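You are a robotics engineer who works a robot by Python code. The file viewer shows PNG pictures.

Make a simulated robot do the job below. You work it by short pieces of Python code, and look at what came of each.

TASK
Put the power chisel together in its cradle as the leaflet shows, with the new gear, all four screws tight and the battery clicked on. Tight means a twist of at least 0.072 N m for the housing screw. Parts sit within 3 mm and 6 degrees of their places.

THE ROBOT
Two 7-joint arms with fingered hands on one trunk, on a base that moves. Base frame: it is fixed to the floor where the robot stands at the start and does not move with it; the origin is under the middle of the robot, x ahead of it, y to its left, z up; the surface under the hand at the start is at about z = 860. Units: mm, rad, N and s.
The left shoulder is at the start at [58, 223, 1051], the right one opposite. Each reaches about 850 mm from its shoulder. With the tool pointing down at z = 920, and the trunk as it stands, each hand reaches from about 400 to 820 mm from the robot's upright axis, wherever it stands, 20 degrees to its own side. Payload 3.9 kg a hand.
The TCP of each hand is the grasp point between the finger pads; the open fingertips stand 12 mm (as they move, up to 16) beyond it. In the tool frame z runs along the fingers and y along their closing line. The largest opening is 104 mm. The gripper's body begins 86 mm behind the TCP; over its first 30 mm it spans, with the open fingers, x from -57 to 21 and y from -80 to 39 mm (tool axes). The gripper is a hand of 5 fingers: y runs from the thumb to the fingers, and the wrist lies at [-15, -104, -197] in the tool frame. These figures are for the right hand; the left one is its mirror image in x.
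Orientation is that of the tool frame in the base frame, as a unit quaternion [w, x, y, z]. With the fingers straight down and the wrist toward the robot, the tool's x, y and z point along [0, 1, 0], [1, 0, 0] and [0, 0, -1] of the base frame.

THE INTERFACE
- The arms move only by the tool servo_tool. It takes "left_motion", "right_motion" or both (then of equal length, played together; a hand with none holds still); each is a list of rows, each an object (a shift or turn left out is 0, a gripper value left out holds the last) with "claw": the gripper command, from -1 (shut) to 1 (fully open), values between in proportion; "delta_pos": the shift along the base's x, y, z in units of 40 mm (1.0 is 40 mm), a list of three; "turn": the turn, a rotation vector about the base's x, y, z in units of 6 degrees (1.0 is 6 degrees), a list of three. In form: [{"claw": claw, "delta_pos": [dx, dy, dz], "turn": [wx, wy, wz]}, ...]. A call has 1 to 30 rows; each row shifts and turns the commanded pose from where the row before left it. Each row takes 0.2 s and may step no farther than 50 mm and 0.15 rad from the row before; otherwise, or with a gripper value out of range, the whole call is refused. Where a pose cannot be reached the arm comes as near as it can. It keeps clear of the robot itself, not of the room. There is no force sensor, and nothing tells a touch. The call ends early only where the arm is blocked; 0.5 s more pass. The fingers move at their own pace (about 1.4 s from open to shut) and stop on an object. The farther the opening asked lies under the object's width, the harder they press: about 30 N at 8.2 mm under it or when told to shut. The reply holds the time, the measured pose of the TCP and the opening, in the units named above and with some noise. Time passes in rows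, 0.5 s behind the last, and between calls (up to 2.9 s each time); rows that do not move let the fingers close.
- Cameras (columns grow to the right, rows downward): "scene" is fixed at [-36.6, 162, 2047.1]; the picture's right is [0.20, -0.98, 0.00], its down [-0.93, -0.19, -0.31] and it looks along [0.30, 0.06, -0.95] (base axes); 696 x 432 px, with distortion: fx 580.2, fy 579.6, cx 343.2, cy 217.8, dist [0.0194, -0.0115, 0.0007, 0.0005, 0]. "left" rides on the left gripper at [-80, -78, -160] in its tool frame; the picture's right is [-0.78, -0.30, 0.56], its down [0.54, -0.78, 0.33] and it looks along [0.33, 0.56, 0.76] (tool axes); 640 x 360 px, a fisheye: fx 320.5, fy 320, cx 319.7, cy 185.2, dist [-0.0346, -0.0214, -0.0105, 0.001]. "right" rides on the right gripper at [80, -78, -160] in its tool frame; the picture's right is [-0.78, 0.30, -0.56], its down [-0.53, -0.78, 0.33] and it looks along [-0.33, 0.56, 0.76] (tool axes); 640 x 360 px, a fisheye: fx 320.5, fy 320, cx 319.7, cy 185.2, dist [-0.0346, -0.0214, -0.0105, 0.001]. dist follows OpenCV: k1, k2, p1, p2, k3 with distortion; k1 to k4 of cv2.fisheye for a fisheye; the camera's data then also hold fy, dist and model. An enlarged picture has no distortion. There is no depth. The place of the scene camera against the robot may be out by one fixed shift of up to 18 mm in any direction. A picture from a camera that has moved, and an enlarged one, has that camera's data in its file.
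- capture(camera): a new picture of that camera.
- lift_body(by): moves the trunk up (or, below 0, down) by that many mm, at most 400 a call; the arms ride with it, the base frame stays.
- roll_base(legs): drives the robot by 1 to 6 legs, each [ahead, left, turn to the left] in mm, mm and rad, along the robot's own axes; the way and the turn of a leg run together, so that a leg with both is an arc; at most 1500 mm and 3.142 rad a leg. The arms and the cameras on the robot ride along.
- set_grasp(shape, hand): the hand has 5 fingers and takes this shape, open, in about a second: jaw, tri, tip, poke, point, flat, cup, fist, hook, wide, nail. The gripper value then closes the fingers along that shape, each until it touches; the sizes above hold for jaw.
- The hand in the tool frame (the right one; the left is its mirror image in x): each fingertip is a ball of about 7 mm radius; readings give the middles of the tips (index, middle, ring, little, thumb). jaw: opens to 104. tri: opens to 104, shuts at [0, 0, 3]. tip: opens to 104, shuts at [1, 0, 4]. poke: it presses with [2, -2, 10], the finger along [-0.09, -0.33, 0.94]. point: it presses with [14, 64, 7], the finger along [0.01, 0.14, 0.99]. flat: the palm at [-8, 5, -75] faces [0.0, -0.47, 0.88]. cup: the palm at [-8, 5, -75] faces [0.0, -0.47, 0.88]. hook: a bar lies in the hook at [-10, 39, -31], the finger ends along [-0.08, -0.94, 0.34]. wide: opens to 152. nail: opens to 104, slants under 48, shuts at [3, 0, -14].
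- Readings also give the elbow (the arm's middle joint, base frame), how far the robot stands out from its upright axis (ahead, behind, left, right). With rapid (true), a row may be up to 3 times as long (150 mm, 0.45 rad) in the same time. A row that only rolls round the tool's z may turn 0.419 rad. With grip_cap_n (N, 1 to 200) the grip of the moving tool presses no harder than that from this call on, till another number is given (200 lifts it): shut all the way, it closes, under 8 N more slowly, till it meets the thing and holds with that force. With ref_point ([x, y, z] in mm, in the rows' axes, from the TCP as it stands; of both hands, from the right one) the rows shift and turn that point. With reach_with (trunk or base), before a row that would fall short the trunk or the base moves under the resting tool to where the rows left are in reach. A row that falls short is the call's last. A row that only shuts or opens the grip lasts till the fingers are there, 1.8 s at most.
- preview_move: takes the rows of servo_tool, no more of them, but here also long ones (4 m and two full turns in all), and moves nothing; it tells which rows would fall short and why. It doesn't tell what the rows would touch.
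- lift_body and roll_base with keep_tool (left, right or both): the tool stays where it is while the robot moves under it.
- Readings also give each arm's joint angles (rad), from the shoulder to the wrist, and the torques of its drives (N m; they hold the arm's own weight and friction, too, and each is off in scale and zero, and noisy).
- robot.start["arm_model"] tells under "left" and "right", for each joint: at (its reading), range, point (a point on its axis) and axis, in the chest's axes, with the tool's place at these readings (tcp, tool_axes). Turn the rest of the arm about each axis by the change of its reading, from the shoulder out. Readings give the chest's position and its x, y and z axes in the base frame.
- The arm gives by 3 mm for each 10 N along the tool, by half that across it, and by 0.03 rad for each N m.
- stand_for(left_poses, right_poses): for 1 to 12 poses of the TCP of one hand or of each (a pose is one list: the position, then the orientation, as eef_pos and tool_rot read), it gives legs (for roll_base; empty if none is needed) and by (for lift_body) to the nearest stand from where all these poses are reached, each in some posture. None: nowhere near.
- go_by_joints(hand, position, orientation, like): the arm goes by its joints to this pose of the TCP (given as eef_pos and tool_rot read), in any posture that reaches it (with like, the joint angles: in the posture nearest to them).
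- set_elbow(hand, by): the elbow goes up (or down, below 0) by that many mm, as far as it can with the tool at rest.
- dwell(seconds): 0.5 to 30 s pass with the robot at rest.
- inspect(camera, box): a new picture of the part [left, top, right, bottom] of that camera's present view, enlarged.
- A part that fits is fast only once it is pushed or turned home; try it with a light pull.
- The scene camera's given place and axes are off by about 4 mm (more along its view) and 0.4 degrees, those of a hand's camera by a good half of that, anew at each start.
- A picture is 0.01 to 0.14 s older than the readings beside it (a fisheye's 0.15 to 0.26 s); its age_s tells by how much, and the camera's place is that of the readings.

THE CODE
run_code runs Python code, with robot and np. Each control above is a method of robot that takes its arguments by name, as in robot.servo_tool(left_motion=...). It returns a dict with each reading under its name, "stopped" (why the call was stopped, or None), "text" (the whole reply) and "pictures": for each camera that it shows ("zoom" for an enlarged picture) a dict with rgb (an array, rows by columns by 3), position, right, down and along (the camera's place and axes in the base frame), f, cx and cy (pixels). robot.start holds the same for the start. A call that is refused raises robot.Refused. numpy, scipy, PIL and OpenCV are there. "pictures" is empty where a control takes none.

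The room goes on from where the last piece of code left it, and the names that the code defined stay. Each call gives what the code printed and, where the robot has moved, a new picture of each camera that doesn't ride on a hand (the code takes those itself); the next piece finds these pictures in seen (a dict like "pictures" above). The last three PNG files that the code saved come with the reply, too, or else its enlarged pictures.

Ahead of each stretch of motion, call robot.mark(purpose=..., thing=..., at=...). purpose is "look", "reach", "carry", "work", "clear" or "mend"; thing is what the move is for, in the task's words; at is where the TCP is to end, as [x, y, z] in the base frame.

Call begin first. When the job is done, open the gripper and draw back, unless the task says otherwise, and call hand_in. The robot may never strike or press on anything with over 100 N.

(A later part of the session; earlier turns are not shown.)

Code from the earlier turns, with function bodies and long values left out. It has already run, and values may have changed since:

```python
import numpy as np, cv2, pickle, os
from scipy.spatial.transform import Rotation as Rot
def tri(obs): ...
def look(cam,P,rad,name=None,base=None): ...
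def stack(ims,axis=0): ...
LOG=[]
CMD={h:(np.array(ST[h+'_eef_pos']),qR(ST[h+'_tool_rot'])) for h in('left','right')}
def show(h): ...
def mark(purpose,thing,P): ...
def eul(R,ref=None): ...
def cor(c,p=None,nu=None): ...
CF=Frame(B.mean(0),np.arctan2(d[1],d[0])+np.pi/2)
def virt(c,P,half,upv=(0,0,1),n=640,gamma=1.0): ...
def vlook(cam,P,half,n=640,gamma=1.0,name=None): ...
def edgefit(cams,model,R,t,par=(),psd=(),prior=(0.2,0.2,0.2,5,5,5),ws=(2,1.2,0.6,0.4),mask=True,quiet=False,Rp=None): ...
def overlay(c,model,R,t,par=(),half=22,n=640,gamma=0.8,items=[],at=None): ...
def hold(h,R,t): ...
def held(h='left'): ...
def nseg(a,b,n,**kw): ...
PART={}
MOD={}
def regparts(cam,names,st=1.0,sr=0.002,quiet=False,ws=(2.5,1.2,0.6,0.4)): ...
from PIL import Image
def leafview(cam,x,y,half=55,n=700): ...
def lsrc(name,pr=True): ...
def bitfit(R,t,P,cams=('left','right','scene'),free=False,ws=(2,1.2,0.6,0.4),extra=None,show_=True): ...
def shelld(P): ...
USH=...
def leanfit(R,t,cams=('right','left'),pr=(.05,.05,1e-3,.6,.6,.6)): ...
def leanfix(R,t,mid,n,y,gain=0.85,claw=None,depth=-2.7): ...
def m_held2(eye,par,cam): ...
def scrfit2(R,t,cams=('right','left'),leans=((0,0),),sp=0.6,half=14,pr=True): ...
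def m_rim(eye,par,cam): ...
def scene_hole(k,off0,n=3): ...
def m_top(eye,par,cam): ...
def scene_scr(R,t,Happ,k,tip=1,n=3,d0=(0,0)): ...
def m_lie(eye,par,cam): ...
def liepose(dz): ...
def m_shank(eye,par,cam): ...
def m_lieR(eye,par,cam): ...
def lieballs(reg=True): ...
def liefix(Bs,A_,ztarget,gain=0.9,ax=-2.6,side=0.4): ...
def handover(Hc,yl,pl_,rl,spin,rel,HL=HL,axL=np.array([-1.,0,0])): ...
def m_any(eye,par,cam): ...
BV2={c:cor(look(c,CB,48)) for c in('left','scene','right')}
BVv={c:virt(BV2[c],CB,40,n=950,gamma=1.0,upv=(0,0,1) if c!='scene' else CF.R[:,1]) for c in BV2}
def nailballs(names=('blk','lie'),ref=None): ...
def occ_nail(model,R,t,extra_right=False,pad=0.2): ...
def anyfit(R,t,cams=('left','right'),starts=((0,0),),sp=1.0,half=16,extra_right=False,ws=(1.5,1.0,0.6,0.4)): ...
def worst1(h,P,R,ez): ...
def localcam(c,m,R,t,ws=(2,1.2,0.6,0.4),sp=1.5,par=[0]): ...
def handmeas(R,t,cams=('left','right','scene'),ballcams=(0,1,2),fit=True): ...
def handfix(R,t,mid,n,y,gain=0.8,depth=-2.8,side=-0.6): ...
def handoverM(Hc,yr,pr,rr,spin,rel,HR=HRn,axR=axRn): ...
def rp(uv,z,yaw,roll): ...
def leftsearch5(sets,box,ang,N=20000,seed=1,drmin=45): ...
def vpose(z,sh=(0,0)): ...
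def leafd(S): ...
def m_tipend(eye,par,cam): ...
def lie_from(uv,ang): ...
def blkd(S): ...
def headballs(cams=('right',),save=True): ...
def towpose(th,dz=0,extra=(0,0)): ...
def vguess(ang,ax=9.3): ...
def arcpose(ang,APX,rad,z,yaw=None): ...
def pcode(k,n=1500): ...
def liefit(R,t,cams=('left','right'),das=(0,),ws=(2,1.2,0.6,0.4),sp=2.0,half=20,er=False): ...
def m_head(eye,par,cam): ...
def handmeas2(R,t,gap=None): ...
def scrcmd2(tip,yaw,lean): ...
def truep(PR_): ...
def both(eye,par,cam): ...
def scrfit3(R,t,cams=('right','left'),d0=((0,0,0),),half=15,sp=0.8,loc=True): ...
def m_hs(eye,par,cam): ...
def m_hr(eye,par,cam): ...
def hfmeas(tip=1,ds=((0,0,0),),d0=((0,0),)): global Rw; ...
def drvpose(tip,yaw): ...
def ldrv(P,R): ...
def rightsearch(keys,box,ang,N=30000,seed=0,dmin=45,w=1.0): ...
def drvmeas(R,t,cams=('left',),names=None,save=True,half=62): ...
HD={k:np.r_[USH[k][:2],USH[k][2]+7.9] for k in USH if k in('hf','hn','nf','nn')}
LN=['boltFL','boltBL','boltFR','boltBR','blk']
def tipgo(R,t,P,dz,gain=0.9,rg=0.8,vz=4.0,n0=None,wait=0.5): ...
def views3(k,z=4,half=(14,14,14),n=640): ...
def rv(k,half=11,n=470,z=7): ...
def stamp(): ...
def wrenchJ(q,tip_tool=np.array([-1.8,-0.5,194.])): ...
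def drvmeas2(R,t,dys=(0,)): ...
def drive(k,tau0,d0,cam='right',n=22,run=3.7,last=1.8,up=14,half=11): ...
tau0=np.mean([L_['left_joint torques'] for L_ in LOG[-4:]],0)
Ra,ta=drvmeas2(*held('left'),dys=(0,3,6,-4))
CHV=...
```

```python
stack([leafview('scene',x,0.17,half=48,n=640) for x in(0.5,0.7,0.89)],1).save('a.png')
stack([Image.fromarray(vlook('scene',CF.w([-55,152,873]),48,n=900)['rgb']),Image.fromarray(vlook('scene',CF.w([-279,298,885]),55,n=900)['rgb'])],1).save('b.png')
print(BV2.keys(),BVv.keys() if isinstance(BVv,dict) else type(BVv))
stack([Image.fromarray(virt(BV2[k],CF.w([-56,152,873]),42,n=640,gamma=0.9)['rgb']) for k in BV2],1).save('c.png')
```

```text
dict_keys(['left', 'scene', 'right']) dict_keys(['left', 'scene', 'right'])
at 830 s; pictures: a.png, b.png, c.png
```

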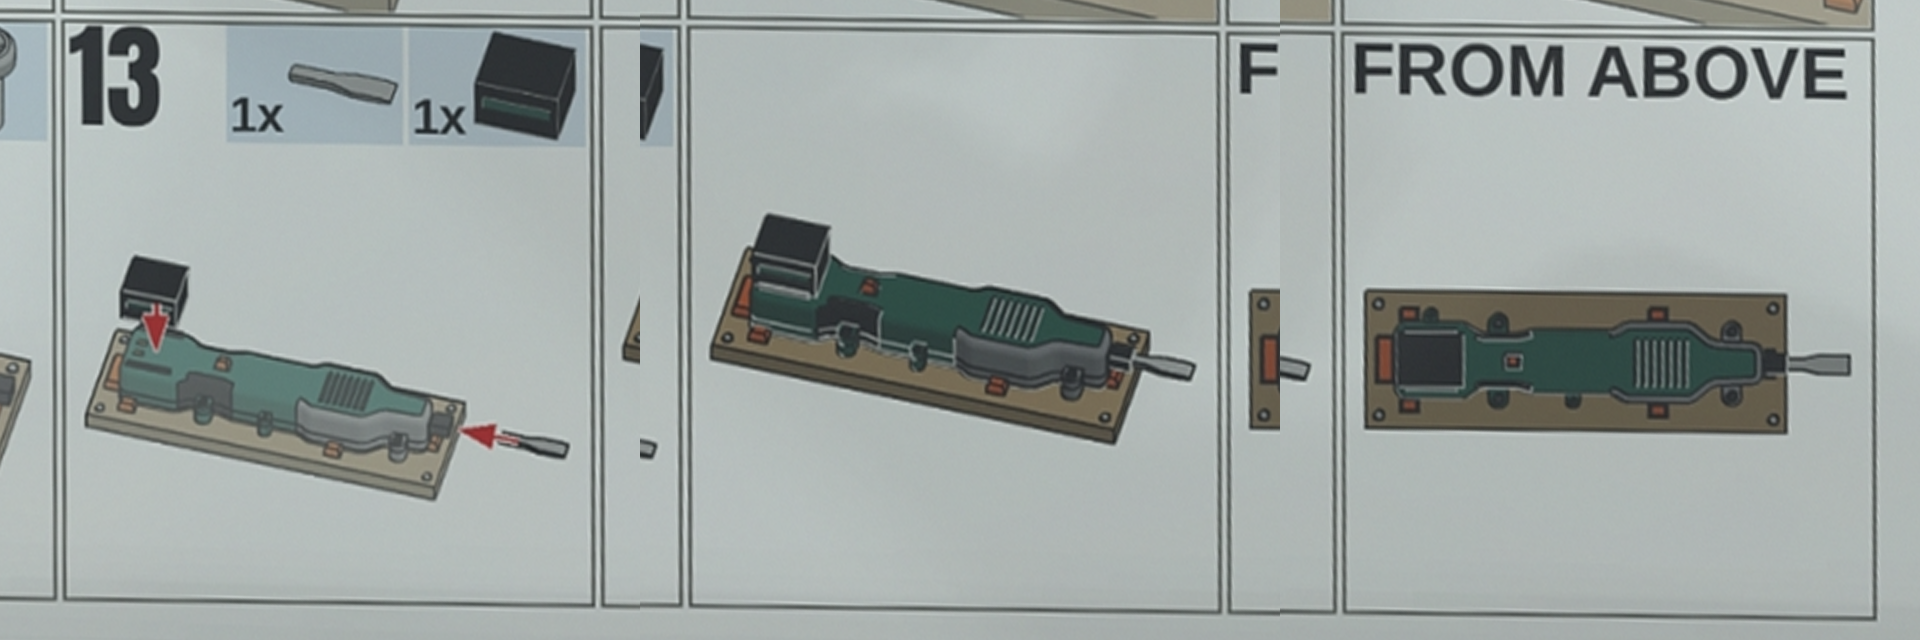

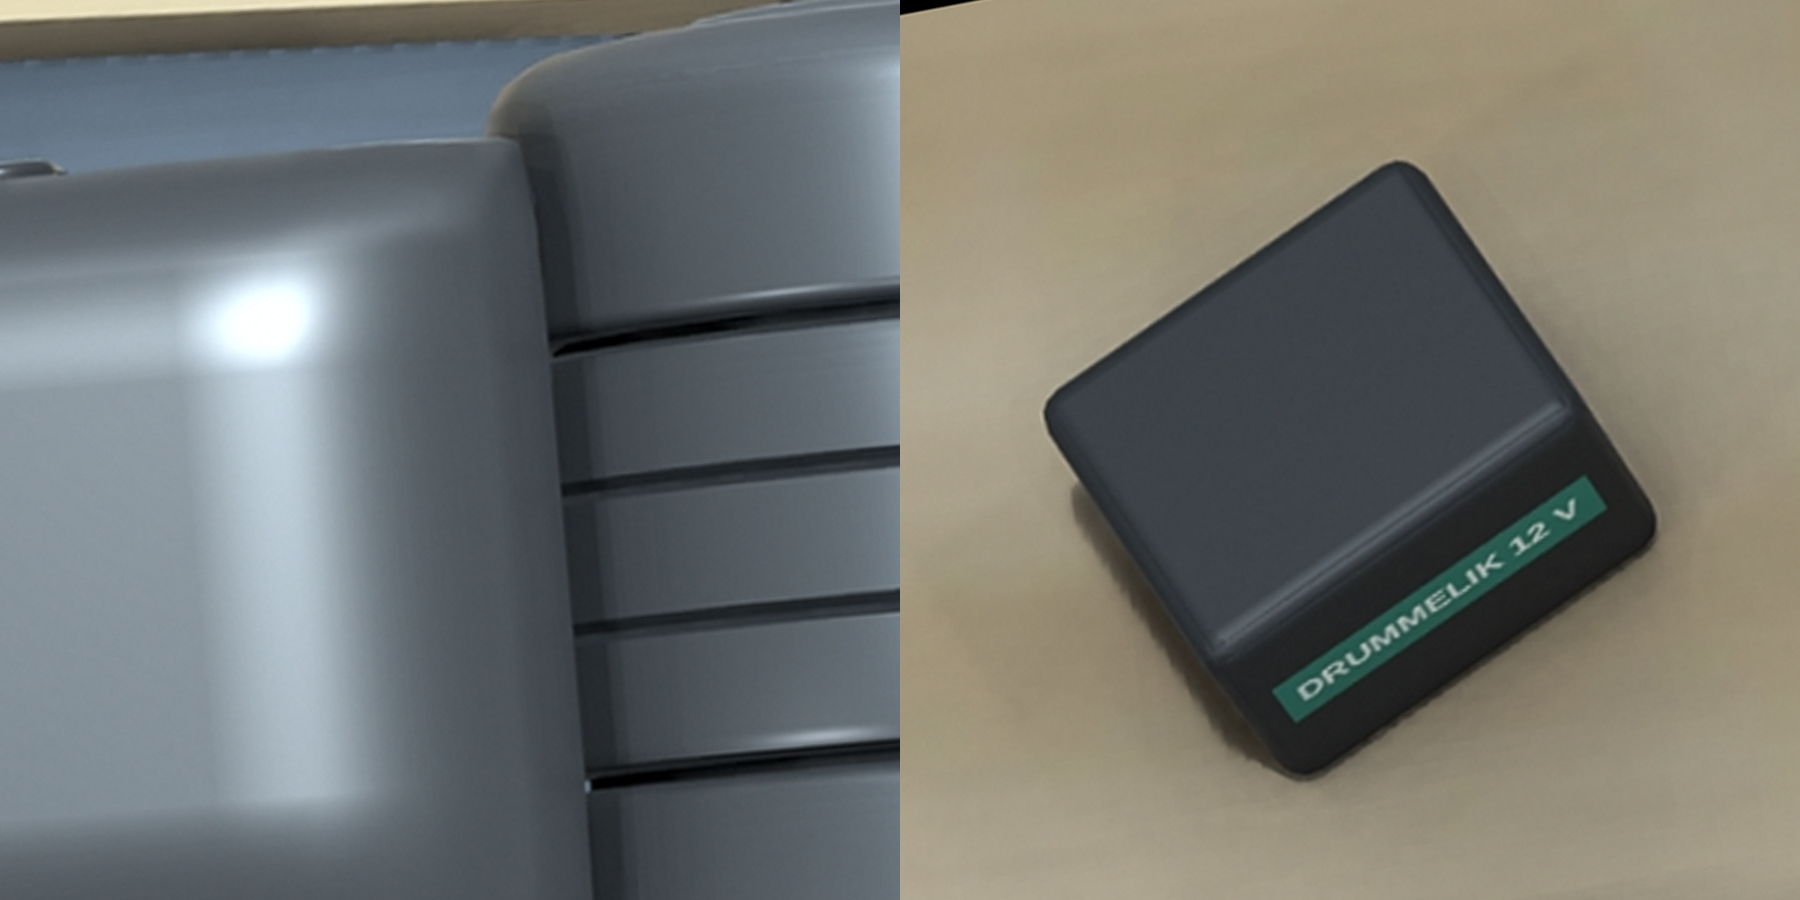

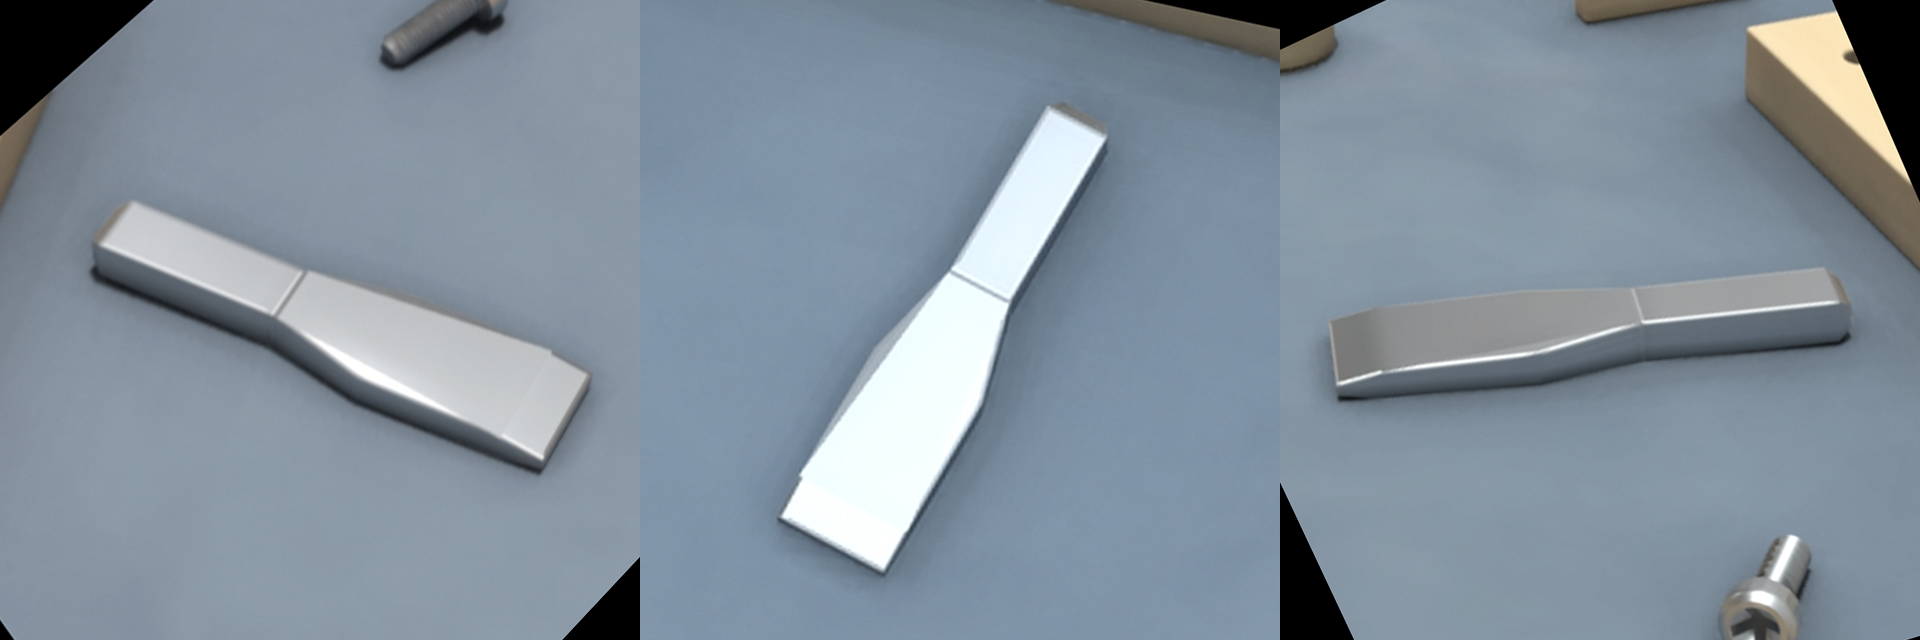

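```python
for n in ['tri','virt','edgefit','boxmodel','nseg','overlay','score','regparts','occl','fitheld','localcam','look','vlook','turned','regon']:
    _=lsrc(n)
```

```text
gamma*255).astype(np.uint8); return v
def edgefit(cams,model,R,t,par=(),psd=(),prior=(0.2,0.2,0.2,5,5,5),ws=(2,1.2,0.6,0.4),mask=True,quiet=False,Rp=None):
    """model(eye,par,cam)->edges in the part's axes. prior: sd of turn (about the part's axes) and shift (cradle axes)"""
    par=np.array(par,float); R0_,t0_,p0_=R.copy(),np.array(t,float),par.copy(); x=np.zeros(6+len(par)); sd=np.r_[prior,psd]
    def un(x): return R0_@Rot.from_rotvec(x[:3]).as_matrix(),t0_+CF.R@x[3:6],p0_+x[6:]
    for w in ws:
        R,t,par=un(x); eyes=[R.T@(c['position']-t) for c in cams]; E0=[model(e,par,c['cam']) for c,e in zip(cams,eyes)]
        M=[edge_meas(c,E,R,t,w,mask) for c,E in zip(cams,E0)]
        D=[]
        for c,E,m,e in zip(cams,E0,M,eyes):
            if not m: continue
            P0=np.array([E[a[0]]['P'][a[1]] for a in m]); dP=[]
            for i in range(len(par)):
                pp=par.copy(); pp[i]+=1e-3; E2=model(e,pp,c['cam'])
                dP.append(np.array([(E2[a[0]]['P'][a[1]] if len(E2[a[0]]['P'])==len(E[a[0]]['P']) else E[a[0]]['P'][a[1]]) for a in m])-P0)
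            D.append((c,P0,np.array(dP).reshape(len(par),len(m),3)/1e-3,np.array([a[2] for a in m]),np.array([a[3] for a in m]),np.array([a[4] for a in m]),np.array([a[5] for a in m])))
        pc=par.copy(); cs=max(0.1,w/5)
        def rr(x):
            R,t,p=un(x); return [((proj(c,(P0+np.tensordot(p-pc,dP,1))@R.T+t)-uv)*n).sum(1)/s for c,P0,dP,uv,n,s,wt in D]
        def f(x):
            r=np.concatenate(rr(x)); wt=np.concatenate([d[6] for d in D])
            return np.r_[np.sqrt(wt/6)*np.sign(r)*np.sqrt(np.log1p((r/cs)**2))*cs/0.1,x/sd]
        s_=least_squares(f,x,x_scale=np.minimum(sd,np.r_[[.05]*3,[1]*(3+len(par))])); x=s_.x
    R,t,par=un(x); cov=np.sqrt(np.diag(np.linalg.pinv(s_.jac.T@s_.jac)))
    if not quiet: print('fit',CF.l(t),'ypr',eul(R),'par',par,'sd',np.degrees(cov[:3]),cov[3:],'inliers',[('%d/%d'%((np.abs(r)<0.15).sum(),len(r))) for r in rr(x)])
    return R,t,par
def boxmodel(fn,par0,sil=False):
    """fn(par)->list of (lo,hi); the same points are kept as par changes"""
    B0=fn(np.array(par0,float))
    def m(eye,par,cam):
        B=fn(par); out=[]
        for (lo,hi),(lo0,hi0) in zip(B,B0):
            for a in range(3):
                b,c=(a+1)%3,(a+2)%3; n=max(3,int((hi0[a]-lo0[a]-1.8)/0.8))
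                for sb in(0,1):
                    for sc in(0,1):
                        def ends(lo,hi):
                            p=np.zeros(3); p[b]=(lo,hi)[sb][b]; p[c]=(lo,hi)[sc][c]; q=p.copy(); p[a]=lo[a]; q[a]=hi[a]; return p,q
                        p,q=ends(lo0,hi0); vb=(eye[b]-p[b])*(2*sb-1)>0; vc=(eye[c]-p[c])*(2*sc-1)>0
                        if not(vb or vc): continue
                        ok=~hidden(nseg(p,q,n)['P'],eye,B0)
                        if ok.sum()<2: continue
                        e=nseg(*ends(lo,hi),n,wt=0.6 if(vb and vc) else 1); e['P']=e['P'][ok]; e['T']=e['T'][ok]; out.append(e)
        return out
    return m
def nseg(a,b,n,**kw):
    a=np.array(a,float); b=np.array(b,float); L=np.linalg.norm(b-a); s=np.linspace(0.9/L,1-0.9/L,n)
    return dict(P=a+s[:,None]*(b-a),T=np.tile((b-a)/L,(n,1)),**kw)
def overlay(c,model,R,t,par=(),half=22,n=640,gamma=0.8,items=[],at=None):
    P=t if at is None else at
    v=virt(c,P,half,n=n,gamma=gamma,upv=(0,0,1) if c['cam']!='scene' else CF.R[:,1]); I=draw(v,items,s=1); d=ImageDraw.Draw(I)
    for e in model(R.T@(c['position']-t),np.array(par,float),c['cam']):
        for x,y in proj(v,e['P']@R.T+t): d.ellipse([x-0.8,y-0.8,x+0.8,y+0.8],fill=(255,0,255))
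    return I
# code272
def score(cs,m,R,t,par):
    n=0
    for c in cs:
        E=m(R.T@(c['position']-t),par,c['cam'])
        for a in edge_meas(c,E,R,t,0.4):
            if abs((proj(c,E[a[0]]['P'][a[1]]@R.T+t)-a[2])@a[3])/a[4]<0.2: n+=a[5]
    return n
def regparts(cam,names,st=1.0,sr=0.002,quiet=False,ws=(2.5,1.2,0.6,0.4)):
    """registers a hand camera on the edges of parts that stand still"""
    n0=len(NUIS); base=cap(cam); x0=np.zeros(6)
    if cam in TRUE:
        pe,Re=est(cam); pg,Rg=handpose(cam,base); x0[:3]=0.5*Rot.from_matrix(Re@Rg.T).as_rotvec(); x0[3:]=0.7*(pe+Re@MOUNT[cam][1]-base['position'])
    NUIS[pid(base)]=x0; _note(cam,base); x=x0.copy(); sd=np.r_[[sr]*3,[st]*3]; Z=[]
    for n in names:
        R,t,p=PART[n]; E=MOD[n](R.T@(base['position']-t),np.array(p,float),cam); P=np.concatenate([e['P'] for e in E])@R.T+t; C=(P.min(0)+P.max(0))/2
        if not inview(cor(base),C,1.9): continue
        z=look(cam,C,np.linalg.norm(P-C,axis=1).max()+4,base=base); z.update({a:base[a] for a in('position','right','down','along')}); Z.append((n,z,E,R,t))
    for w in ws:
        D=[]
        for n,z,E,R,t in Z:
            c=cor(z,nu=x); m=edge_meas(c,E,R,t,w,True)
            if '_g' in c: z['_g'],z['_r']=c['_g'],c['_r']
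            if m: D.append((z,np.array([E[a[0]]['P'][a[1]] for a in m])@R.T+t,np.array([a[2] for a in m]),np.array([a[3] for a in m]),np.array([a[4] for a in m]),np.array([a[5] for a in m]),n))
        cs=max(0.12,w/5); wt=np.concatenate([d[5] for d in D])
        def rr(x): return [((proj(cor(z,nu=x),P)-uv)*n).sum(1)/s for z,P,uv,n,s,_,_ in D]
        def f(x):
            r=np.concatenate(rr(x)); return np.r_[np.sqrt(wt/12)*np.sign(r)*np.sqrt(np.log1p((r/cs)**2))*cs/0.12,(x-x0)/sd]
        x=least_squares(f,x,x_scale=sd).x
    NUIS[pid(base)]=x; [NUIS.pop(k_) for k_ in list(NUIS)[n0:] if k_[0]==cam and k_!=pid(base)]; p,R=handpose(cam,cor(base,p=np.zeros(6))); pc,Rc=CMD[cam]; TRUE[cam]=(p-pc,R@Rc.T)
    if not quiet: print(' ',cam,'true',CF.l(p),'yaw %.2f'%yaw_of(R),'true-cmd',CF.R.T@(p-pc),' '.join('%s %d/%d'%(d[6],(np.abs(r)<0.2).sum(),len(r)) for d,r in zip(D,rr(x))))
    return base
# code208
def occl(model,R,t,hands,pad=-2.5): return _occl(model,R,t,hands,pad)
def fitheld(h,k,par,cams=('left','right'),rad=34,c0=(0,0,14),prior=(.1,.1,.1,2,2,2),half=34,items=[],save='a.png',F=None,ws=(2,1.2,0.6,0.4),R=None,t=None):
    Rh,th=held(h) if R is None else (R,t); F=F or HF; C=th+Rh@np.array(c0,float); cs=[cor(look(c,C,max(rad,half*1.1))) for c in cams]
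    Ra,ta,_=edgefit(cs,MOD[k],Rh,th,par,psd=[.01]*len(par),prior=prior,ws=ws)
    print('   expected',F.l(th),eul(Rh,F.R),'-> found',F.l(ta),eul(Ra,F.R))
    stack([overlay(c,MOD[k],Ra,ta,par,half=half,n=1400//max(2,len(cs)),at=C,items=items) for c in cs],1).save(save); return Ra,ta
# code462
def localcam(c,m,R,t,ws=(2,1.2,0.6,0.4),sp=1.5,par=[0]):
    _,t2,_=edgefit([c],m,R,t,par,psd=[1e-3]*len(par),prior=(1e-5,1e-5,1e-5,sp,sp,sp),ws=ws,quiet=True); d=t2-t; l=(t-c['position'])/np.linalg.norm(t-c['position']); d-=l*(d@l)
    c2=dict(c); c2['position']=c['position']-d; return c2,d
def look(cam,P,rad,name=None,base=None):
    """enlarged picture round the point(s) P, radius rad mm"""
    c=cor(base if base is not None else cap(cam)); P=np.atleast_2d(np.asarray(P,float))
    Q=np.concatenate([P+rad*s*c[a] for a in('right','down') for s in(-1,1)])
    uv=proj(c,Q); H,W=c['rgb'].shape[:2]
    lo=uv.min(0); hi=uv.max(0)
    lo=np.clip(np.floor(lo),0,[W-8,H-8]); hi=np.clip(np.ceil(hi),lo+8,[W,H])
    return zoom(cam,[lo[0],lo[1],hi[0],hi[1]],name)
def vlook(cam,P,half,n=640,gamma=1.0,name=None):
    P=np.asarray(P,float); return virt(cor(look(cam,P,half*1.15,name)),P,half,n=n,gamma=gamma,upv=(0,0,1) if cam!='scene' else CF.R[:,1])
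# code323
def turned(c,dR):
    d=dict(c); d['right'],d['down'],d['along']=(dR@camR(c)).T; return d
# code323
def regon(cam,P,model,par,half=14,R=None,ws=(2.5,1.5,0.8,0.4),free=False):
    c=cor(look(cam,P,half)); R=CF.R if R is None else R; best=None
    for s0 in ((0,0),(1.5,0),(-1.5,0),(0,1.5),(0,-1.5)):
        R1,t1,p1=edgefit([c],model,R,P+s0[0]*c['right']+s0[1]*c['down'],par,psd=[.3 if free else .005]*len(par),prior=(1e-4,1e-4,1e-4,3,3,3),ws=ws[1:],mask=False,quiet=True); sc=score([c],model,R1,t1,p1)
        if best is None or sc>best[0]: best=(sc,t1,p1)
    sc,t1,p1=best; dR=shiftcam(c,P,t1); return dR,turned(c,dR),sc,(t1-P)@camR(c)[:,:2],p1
at 830 s; pictures: none, as the robot has not moved
```

```python
for n in ['gom','segrows','aim','est','hold','held','cmd_for','drvcmd','path_clear','sols3','bestm','hsph','handmodel','nailballs','shelld','leafd','drvclear','TR','grip','cl','shape','leg_to','resync']:
    try: _=lsrc(n)
    except Exception as e: print(n,e)
```

```text
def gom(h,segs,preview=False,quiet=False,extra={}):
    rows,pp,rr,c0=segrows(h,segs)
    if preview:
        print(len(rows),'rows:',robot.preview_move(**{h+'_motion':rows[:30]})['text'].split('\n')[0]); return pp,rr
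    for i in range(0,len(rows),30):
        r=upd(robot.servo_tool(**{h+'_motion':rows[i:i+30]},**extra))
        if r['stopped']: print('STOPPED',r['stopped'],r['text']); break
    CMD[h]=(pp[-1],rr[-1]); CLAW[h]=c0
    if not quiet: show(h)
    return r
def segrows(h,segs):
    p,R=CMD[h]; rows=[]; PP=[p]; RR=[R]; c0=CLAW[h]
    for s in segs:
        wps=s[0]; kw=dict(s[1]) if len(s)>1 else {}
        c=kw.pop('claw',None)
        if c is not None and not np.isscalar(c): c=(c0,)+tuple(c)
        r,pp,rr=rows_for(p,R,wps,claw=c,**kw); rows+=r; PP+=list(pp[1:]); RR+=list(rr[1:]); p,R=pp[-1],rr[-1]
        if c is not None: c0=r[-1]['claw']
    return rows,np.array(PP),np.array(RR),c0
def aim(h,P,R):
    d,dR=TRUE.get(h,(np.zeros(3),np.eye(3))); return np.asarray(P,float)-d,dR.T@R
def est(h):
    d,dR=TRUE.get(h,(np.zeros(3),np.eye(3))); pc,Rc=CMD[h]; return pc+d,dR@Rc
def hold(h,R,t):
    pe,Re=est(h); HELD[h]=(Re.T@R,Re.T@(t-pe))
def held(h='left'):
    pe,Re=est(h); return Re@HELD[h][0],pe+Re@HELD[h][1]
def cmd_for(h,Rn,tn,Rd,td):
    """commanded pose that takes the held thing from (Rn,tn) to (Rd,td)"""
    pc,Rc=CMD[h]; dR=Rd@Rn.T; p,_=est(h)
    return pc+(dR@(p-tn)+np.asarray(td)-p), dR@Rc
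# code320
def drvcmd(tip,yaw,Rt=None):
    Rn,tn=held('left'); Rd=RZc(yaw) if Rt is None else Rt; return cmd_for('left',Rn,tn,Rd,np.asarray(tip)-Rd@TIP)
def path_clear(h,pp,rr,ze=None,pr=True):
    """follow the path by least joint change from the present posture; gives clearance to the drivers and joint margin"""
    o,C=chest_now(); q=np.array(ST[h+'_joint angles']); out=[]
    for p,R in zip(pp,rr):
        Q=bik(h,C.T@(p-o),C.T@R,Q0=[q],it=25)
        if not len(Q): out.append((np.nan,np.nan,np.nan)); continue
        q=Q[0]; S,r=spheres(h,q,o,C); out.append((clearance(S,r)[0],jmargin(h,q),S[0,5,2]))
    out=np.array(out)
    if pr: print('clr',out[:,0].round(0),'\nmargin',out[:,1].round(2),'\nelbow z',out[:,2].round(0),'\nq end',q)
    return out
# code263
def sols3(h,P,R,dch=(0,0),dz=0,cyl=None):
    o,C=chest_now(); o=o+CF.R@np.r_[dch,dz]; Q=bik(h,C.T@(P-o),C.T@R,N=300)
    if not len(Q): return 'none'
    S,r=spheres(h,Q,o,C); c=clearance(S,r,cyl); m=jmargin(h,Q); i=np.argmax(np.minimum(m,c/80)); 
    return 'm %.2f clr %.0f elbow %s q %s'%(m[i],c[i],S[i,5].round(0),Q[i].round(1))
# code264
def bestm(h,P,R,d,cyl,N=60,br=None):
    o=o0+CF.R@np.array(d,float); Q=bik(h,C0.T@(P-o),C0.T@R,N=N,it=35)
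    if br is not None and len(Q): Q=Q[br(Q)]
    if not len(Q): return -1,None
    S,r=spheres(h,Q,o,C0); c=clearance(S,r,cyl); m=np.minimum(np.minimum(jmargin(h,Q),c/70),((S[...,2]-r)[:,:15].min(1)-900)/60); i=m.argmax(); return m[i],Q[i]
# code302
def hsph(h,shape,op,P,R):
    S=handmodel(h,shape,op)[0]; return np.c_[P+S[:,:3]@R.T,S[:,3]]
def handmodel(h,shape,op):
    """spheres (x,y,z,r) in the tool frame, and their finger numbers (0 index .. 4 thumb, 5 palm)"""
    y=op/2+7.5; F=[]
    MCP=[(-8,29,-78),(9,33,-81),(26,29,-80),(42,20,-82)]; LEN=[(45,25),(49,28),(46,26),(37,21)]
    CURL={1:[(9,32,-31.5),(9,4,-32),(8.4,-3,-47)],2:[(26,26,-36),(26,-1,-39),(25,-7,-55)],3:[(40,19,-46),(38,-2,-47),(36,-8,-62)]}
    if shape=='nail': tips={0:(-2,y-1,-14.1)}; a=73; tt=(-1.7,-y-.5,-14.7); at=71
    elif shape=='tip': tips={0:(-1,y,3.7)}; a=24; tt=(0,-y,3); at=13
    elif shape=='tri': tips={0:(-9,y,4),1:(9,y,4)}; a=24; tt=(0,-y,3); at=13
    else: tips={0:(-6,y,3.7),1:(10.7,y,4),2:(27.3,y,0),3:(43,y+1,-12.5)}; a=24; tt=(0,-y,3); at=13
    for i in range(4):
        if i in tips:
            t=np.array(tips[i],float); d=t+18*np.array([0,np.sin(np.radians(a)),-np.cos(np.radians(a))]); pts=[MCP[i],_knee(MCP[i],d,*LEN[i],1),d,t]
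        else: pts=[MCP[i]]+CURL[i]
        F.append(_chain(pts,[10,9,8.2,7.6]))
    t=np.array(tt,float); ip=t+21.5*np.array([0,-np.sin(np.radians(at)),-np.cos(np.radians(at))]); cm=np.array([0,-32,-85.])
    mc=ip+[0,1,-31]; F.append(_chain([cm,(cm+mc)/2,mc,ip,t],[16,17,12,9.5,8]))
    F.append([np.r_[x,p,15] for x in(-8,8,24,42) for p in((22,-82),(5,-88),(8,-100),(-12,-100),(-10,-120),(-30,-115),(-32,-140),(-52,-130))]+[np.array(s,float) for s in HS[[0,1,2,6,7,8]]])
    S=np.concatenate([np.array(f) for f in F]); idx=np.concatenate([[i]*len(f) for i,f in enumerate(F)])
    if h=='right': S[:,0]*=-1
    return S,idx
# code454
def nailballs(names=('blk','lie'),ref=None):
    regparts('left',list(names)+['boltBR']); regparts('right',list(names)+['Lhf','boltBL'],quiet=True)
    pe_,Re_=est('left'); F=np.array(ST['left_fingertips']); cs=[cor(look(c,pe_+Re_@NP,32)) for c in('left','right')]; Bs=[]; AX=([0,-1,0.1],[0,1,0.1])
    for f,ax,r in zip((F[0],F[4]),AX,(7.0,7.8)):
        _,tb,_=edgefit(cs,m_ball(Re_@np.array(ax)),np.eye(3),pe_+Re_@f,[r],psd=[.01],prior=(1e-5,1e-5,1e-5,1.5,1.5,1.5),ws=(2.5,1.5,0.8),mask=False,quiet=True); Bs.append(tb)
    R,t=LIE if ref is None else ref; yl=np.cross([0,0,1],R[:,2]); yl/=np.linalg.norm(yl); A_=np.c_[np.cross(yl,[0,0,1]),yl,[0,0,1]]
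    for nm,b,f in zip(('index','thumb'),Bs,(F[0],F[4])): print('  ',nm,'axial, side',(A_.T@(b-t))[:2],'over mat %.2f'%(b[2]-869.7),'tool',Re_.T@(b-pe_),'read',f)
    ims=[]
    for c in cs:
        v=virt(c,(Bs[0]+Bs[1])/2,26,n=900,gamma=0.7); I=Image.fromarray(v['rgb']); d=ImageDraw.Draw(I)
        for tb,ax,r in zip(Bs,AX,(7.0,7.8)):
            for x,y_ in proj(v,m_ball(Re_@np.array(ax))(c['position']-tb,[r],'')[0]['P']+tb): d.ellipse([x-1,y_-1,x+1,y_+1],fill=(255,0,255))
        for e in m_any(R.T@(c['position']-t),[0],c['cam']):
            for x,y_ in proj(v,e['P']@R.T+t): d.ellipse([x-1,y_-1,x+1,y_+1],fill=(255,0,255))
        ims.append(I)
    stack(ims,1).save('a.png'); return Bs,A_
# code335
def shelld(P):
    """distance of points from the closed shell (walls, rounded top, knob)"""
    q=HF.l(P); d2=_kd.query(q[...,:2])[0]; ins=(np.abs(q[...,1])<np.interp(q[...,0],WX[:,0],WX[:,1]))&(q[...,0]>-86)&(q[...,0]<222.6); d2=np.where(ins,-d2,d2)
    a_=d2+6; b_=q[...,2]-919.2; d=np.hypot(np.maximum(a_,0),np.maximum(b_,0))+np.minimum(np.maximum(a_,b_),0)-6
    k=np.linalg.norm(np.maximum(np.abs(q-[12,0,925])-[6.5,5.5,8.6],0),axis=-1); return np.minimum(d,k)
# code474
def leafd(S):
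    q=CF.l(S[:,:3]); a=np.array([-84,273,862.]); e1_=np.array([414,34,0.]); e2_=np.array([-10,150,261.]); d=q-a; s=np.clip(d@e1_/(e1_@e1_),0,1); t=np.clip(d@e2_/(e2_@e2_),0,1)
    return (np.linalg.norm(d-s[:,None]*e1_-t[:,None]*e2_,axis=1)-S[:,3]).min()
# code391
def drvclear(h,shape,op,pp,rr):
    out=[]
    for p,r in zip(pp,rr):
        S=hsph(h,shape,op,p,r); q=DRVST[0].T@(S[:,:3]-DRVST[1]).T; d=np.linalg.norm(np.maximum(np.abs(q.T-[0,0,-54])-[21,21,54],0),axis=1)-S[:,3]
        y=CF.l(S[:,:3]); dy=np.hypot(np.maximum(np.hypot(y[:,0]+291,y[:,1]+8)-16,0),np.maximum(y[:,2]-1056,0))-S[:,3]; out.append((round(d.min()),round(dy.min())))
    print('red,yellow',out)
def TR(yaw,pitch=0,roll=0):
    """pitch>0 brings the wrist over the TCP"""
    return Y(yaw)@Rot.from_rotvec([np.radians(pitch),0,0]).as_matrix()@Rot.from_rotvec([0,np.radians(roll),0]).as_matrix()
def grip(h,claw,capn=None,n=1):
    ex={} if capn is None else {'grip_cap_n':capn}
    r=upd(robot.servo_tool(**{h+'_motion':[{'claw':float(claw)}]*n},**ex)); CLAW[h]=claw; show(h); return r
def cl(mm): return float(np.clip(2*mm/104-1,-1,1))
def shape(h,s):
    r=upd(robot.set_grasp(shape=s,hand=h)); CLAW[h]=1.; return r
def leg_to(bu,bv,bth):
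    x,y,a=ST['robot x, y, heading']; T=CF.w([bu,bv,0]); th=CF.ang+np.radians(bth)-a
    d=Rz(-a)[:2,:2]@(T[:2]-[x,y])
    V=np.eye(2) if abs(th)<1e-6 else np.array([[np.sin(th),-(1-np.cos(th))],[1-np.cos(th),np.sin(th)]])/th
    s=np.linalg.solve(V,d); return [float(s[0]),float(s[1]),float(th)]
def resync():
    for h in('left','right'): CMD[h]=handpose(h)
at 830 s; pictures: none, as the robot has not moved
```

```python
_=lsrc('tri'); _=lsrc('virt')
BW={k:virt(BV2[k],CF.w([-56,152,873]),42,n=640,gamma=0.9) for k in BV2}
for k in BW: print(k,CF.l(BW[k]['position']))
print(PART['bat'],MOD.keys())
```

```text
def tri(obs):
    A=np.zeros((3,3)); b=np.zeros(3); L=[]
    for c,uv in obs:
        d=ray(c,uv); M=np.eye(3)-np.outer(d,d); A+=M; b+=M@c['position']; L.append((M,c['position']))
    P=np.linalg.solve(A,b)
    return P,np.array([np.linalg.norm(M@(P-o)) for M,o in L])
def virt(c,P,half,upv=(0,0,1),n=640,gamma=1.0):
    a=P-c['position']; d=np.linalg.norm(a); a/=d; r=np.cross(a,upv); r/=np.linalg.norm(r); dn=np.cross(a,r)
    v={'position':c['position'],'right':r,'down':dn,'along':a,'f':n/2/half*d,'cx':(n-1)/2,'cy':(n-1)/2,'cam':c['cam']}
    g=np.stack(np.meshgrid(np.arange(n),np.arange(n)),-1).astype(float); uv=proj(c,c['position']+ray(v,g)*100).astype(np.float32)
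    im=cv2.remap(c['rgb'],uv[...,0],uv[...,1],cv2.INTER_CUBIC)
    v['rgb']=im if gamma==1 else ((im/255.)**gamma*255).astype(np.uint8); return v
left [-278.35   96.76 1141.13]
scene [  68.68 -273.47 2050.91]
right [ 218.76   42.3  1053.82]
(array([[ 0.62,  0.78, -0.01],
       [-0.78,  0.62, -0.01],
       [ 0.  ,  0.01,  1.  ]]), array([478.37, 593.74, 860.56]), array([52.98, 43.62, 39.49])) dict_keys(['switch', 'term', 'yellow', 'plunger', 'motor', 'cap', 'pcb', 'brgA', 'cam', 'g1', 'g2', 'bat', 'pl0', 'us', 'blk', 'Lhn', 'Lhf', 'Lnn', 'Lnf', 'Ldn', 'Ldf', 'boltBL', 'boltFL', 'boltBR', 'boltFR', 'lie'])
at 830 s; pictures: none, as the robot has not moved
```

```python
ob={'joint_W_top':dict(left=(275,315),scene=(952-640,271),right=(1634-1280,289)),
'joint_E_top':dict(left=(305,271),scene=(1009-640,299),right=(1641-1280,322)),
'end_W_top':dict(left=(101,245),scene=(1047-640,107),right=(1824-1280,268)),
'end_E_top':dict(left=(132,202),scene=(1104-640,136),right=(1838-1280,302)),
'edge_W_top':dict(left=(542,459),scene=(781-640,516),right=(1331-1280,322)),
'edge_E_top':dict(left=(588,374),scene=(885-640,570),right=(1339-1280,383)),
'step_E_top':dict(left=(552,349),scene=(909-640,531),right=(1382-1280,372)),
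'step_W_top':dict(left=(503,435),scene=(800-640,476),right=(1372-1280,308))}
BP={}
for n,o in ob.items():
    P,e=tri([(BW[k],np.array(v,float)) for k,v in o.items()]); BP[n]=P; print(n,CF.l(P),e)
ax=(BP['edge_W_top']+BP['edge_E_top'])/2-(BP['end_W_top']+BP['end_E_top'])/2; ax[2]=0; ax/=np.linalg.norm(ax)
Rb=np.c_[ax,np.cross([0,0,1],ax),[0,0,1]]; tb=(BP['joint_W_top']+BP['joint_E_top'])/2; tb[2]=869.7
print(eul(Rb),CF.l(tb))
for n,P in BP.items(): print(n,Rb.T@(P-tb))
stack([Image.fromarray(virt(BV2[k],CF.w([-49,183,873]),10,n=640,gamma=0.9)['rgb']) for k in BV2],1).save('a.png')
stack([Image.fromarray(virt(BV2[k],CF.w([-61,128,873]),16,n=640,gamma=0.9)['rgb']) for k in BV2],1).save('b.png')
```

```text
joint_W_top [-58.45 157.58 875.08] [0.2  0.2  0.29]
joint_E_top [-50.23 155.54 875.25] [0.14 0.24 0.14]
end_W_top [-52.87 182.88 875.92] [0.17 0.18 0.13]
end_E_top [-44.47 180.99 875.88] [0.17 0.24 0.19]
edge_W_top [-70.68 119.57 871.69] [0.17 0.12 0.12]
edge_E_top [-55.65 116.24 871.84] [0.02 0.04 0.03]
step_E_top [-53.94 121.54 873.38] [0.13 0.24 0.13]
step_W_top [-69.55 124.95 873.4 ] [0.23 0.26 0.19]
[-102.76    0.      0.  ] [-54.34 156.56 869.7 ]
joint_W_top [-0.08 -4.24  5.38]
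joint_E_top [0.08 4.24 5.55]
end_W_top [-26.    -4.38   6.22]
end_E_top [-26.01   4.24   6.18]
edge_W_top [39.68 -7.77  1.99]
edge_E_top [39.61  7.63  2.14]
step_E_top [34.07  8.12  3.68]
step_W_top [34.19 -7.86  3.7 ]
at 830 s; pictures: a.png, b.png
```

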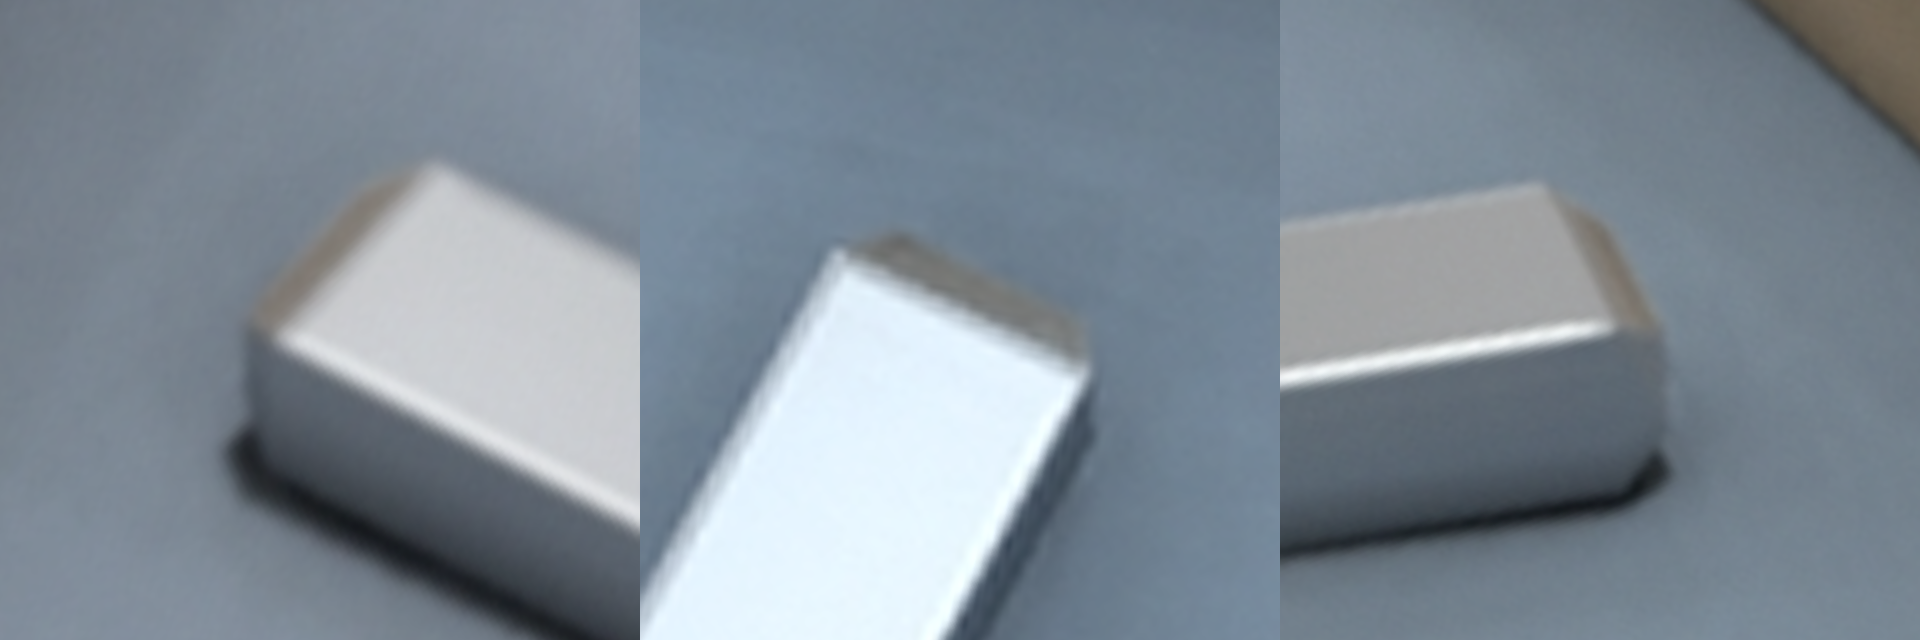

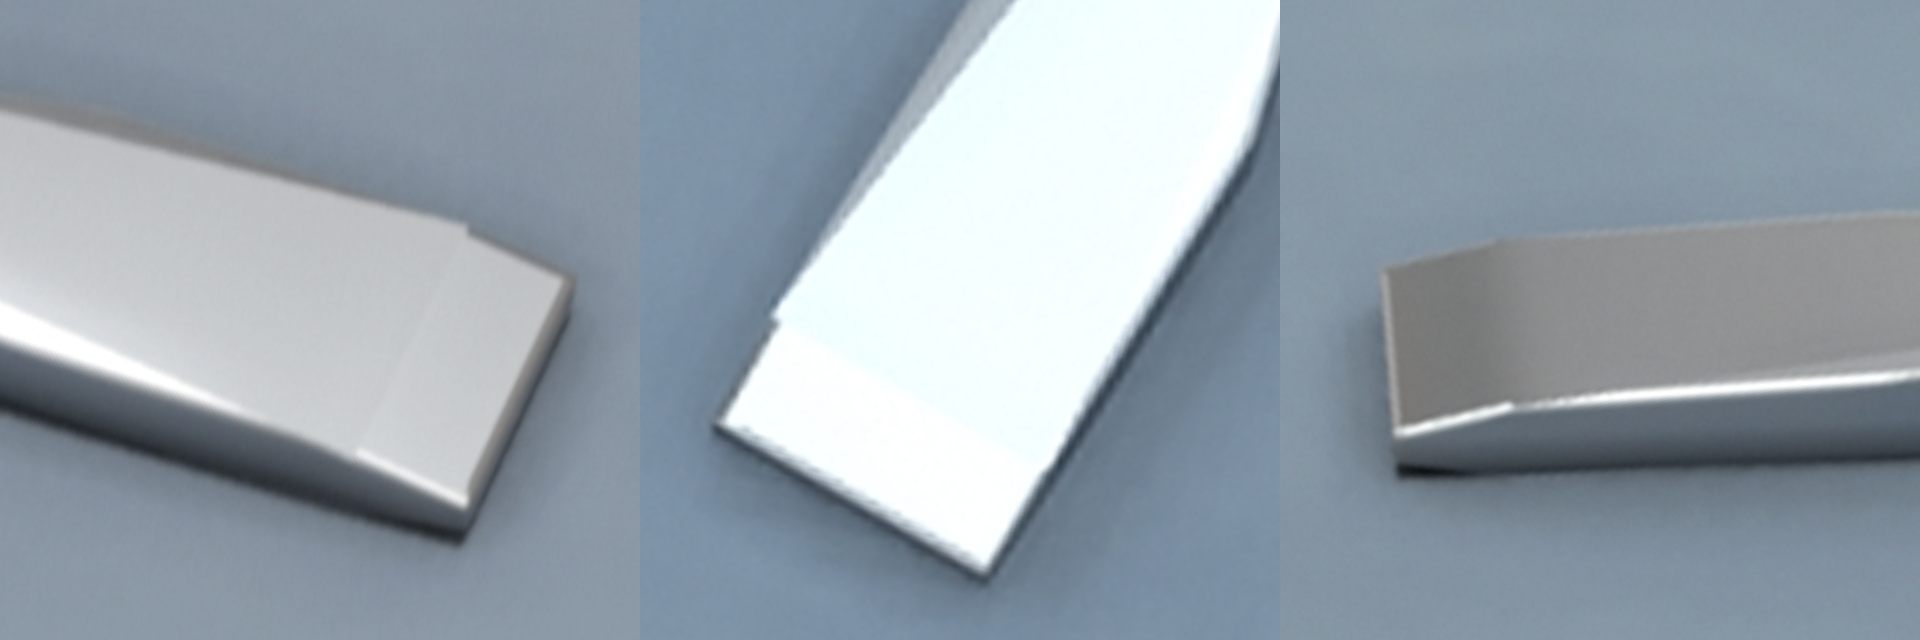

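```python
def m_bit(eye,par,cam):
    # x from the shank to the edge, 0 at the joint; z=0 is the middle plane
    w,h,L,W,xs,hs,xe,he,we=par; E=[]; up=1 if eye[2]>0 else -1
    for s in(-1,1):
        vis=s*eye[1]>w
        E.append(nseg([-L,s*w,up*h],[0,s*w,up*h],26,wt=0.5 if vis else 1))
        if vis: E.append(nseg([-L,s*w,-up*h],[0,s*w,-up*h],26,wt=1))
        hm=h+(hs-h)*xs/34
        visb=s*eye[1]>W
        if visb:
            E.append(nseg([0,s*w,-up*h],[xs,s*W,-up*(hm-0.3)],14,wt=0.7)); E.append(nseg([xs,s*W,-up*(hm-0.3)],[34,s*W,-up*hs],20,wt=1))
            E.append(nseg([24,s*W,up*(hs+0.05)],[34,s*W,up*hs],10,wt=0.4))
        else:
            E.append(nseg([0,s*w,up*h],[xs,s*W,up*(hm-0.3)],14,wt=0.6)); E.append(nseg([xs,s*W,up*(hm-0.3)],[34,s*W,up*hs],20,wt=1))
        E.append(nseg([34,s*we,up*(hs-0.1)],[xe,s*we,up*he],5,wt=0.6))
    E.append(nseg([-L,-w,up*h],[-L,w,up*h],10,wt=1))
    E.append(nseg([0,-w,up*h],[0,w,up*h],8,wt=0.5))
    E.append(nseg([xe,-we,up*he],[xe,we,up*he],16,wt=1))
    if eye[0]>xe: E.append(nseg([xe,-we,-up*he],[xe,we,-up*he],16,wt=0.6))
    return E
pbi=np.array([4.4,2.8,26.1,8.0,14,2.0,39.8,0.7,7.8])
Rb0=Rb@Rot.from_rotvec([0,np.radians(1.6),0]).as_matrix(); tb0=tb+[0,0,2.7]
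cs=[BV2[k] for k in BV2]
Rbit,tbit,pbi=edgefit(cs,m_bit,Rb0,tb0,pbi,psd=[.3,.3,.3,.3,2,.3,.3,.3,.3],prior=(.03,.03,.03,1,1,1),ws=(1.0,0.6,0.4,0.3),mask=False)
stack([overlay(c,m_bit,Rbit,tbit,pbi,half=38,n=640,at=tbit+Rbit@[6,0,0]) for c in cs],1).save('a.png')
stack([Image.fromarray(virt(CHV[k],CF.w([172,-0.8,905]),20,n=900,gamma=0.6,upv=(0,0,1) if k!='scene' else CF.R[:,1])['rgb']) for k in('right','scene')],1).save('b.png')
print(CF.l(PART['plunger'][1]),eul(PART['plunger'][0]),PART['plunger'][2])
```

```text
fit [-54.65 156.89 871.79] ypr [-103.44    1.72   -1.77] par [ 4.55  3.24 26.11  7.74 14.36  2.02 39.82  0.56  7.7 ] sd [0.34 0.1  0.09] [0.03 0.08 0.03 0.04 0.05 0.09 0.05 0.54 0.08 0.09 0.16 0.17] inliers ['81/207', '143/216', '186/216']
[ 84.66  -0.09 904.92] [-0.76 -0.11 -0.11] [11.8  11.85 73.67 16.62 14.35 92.72]
at 830 s; pictures: a.png, b.png
```

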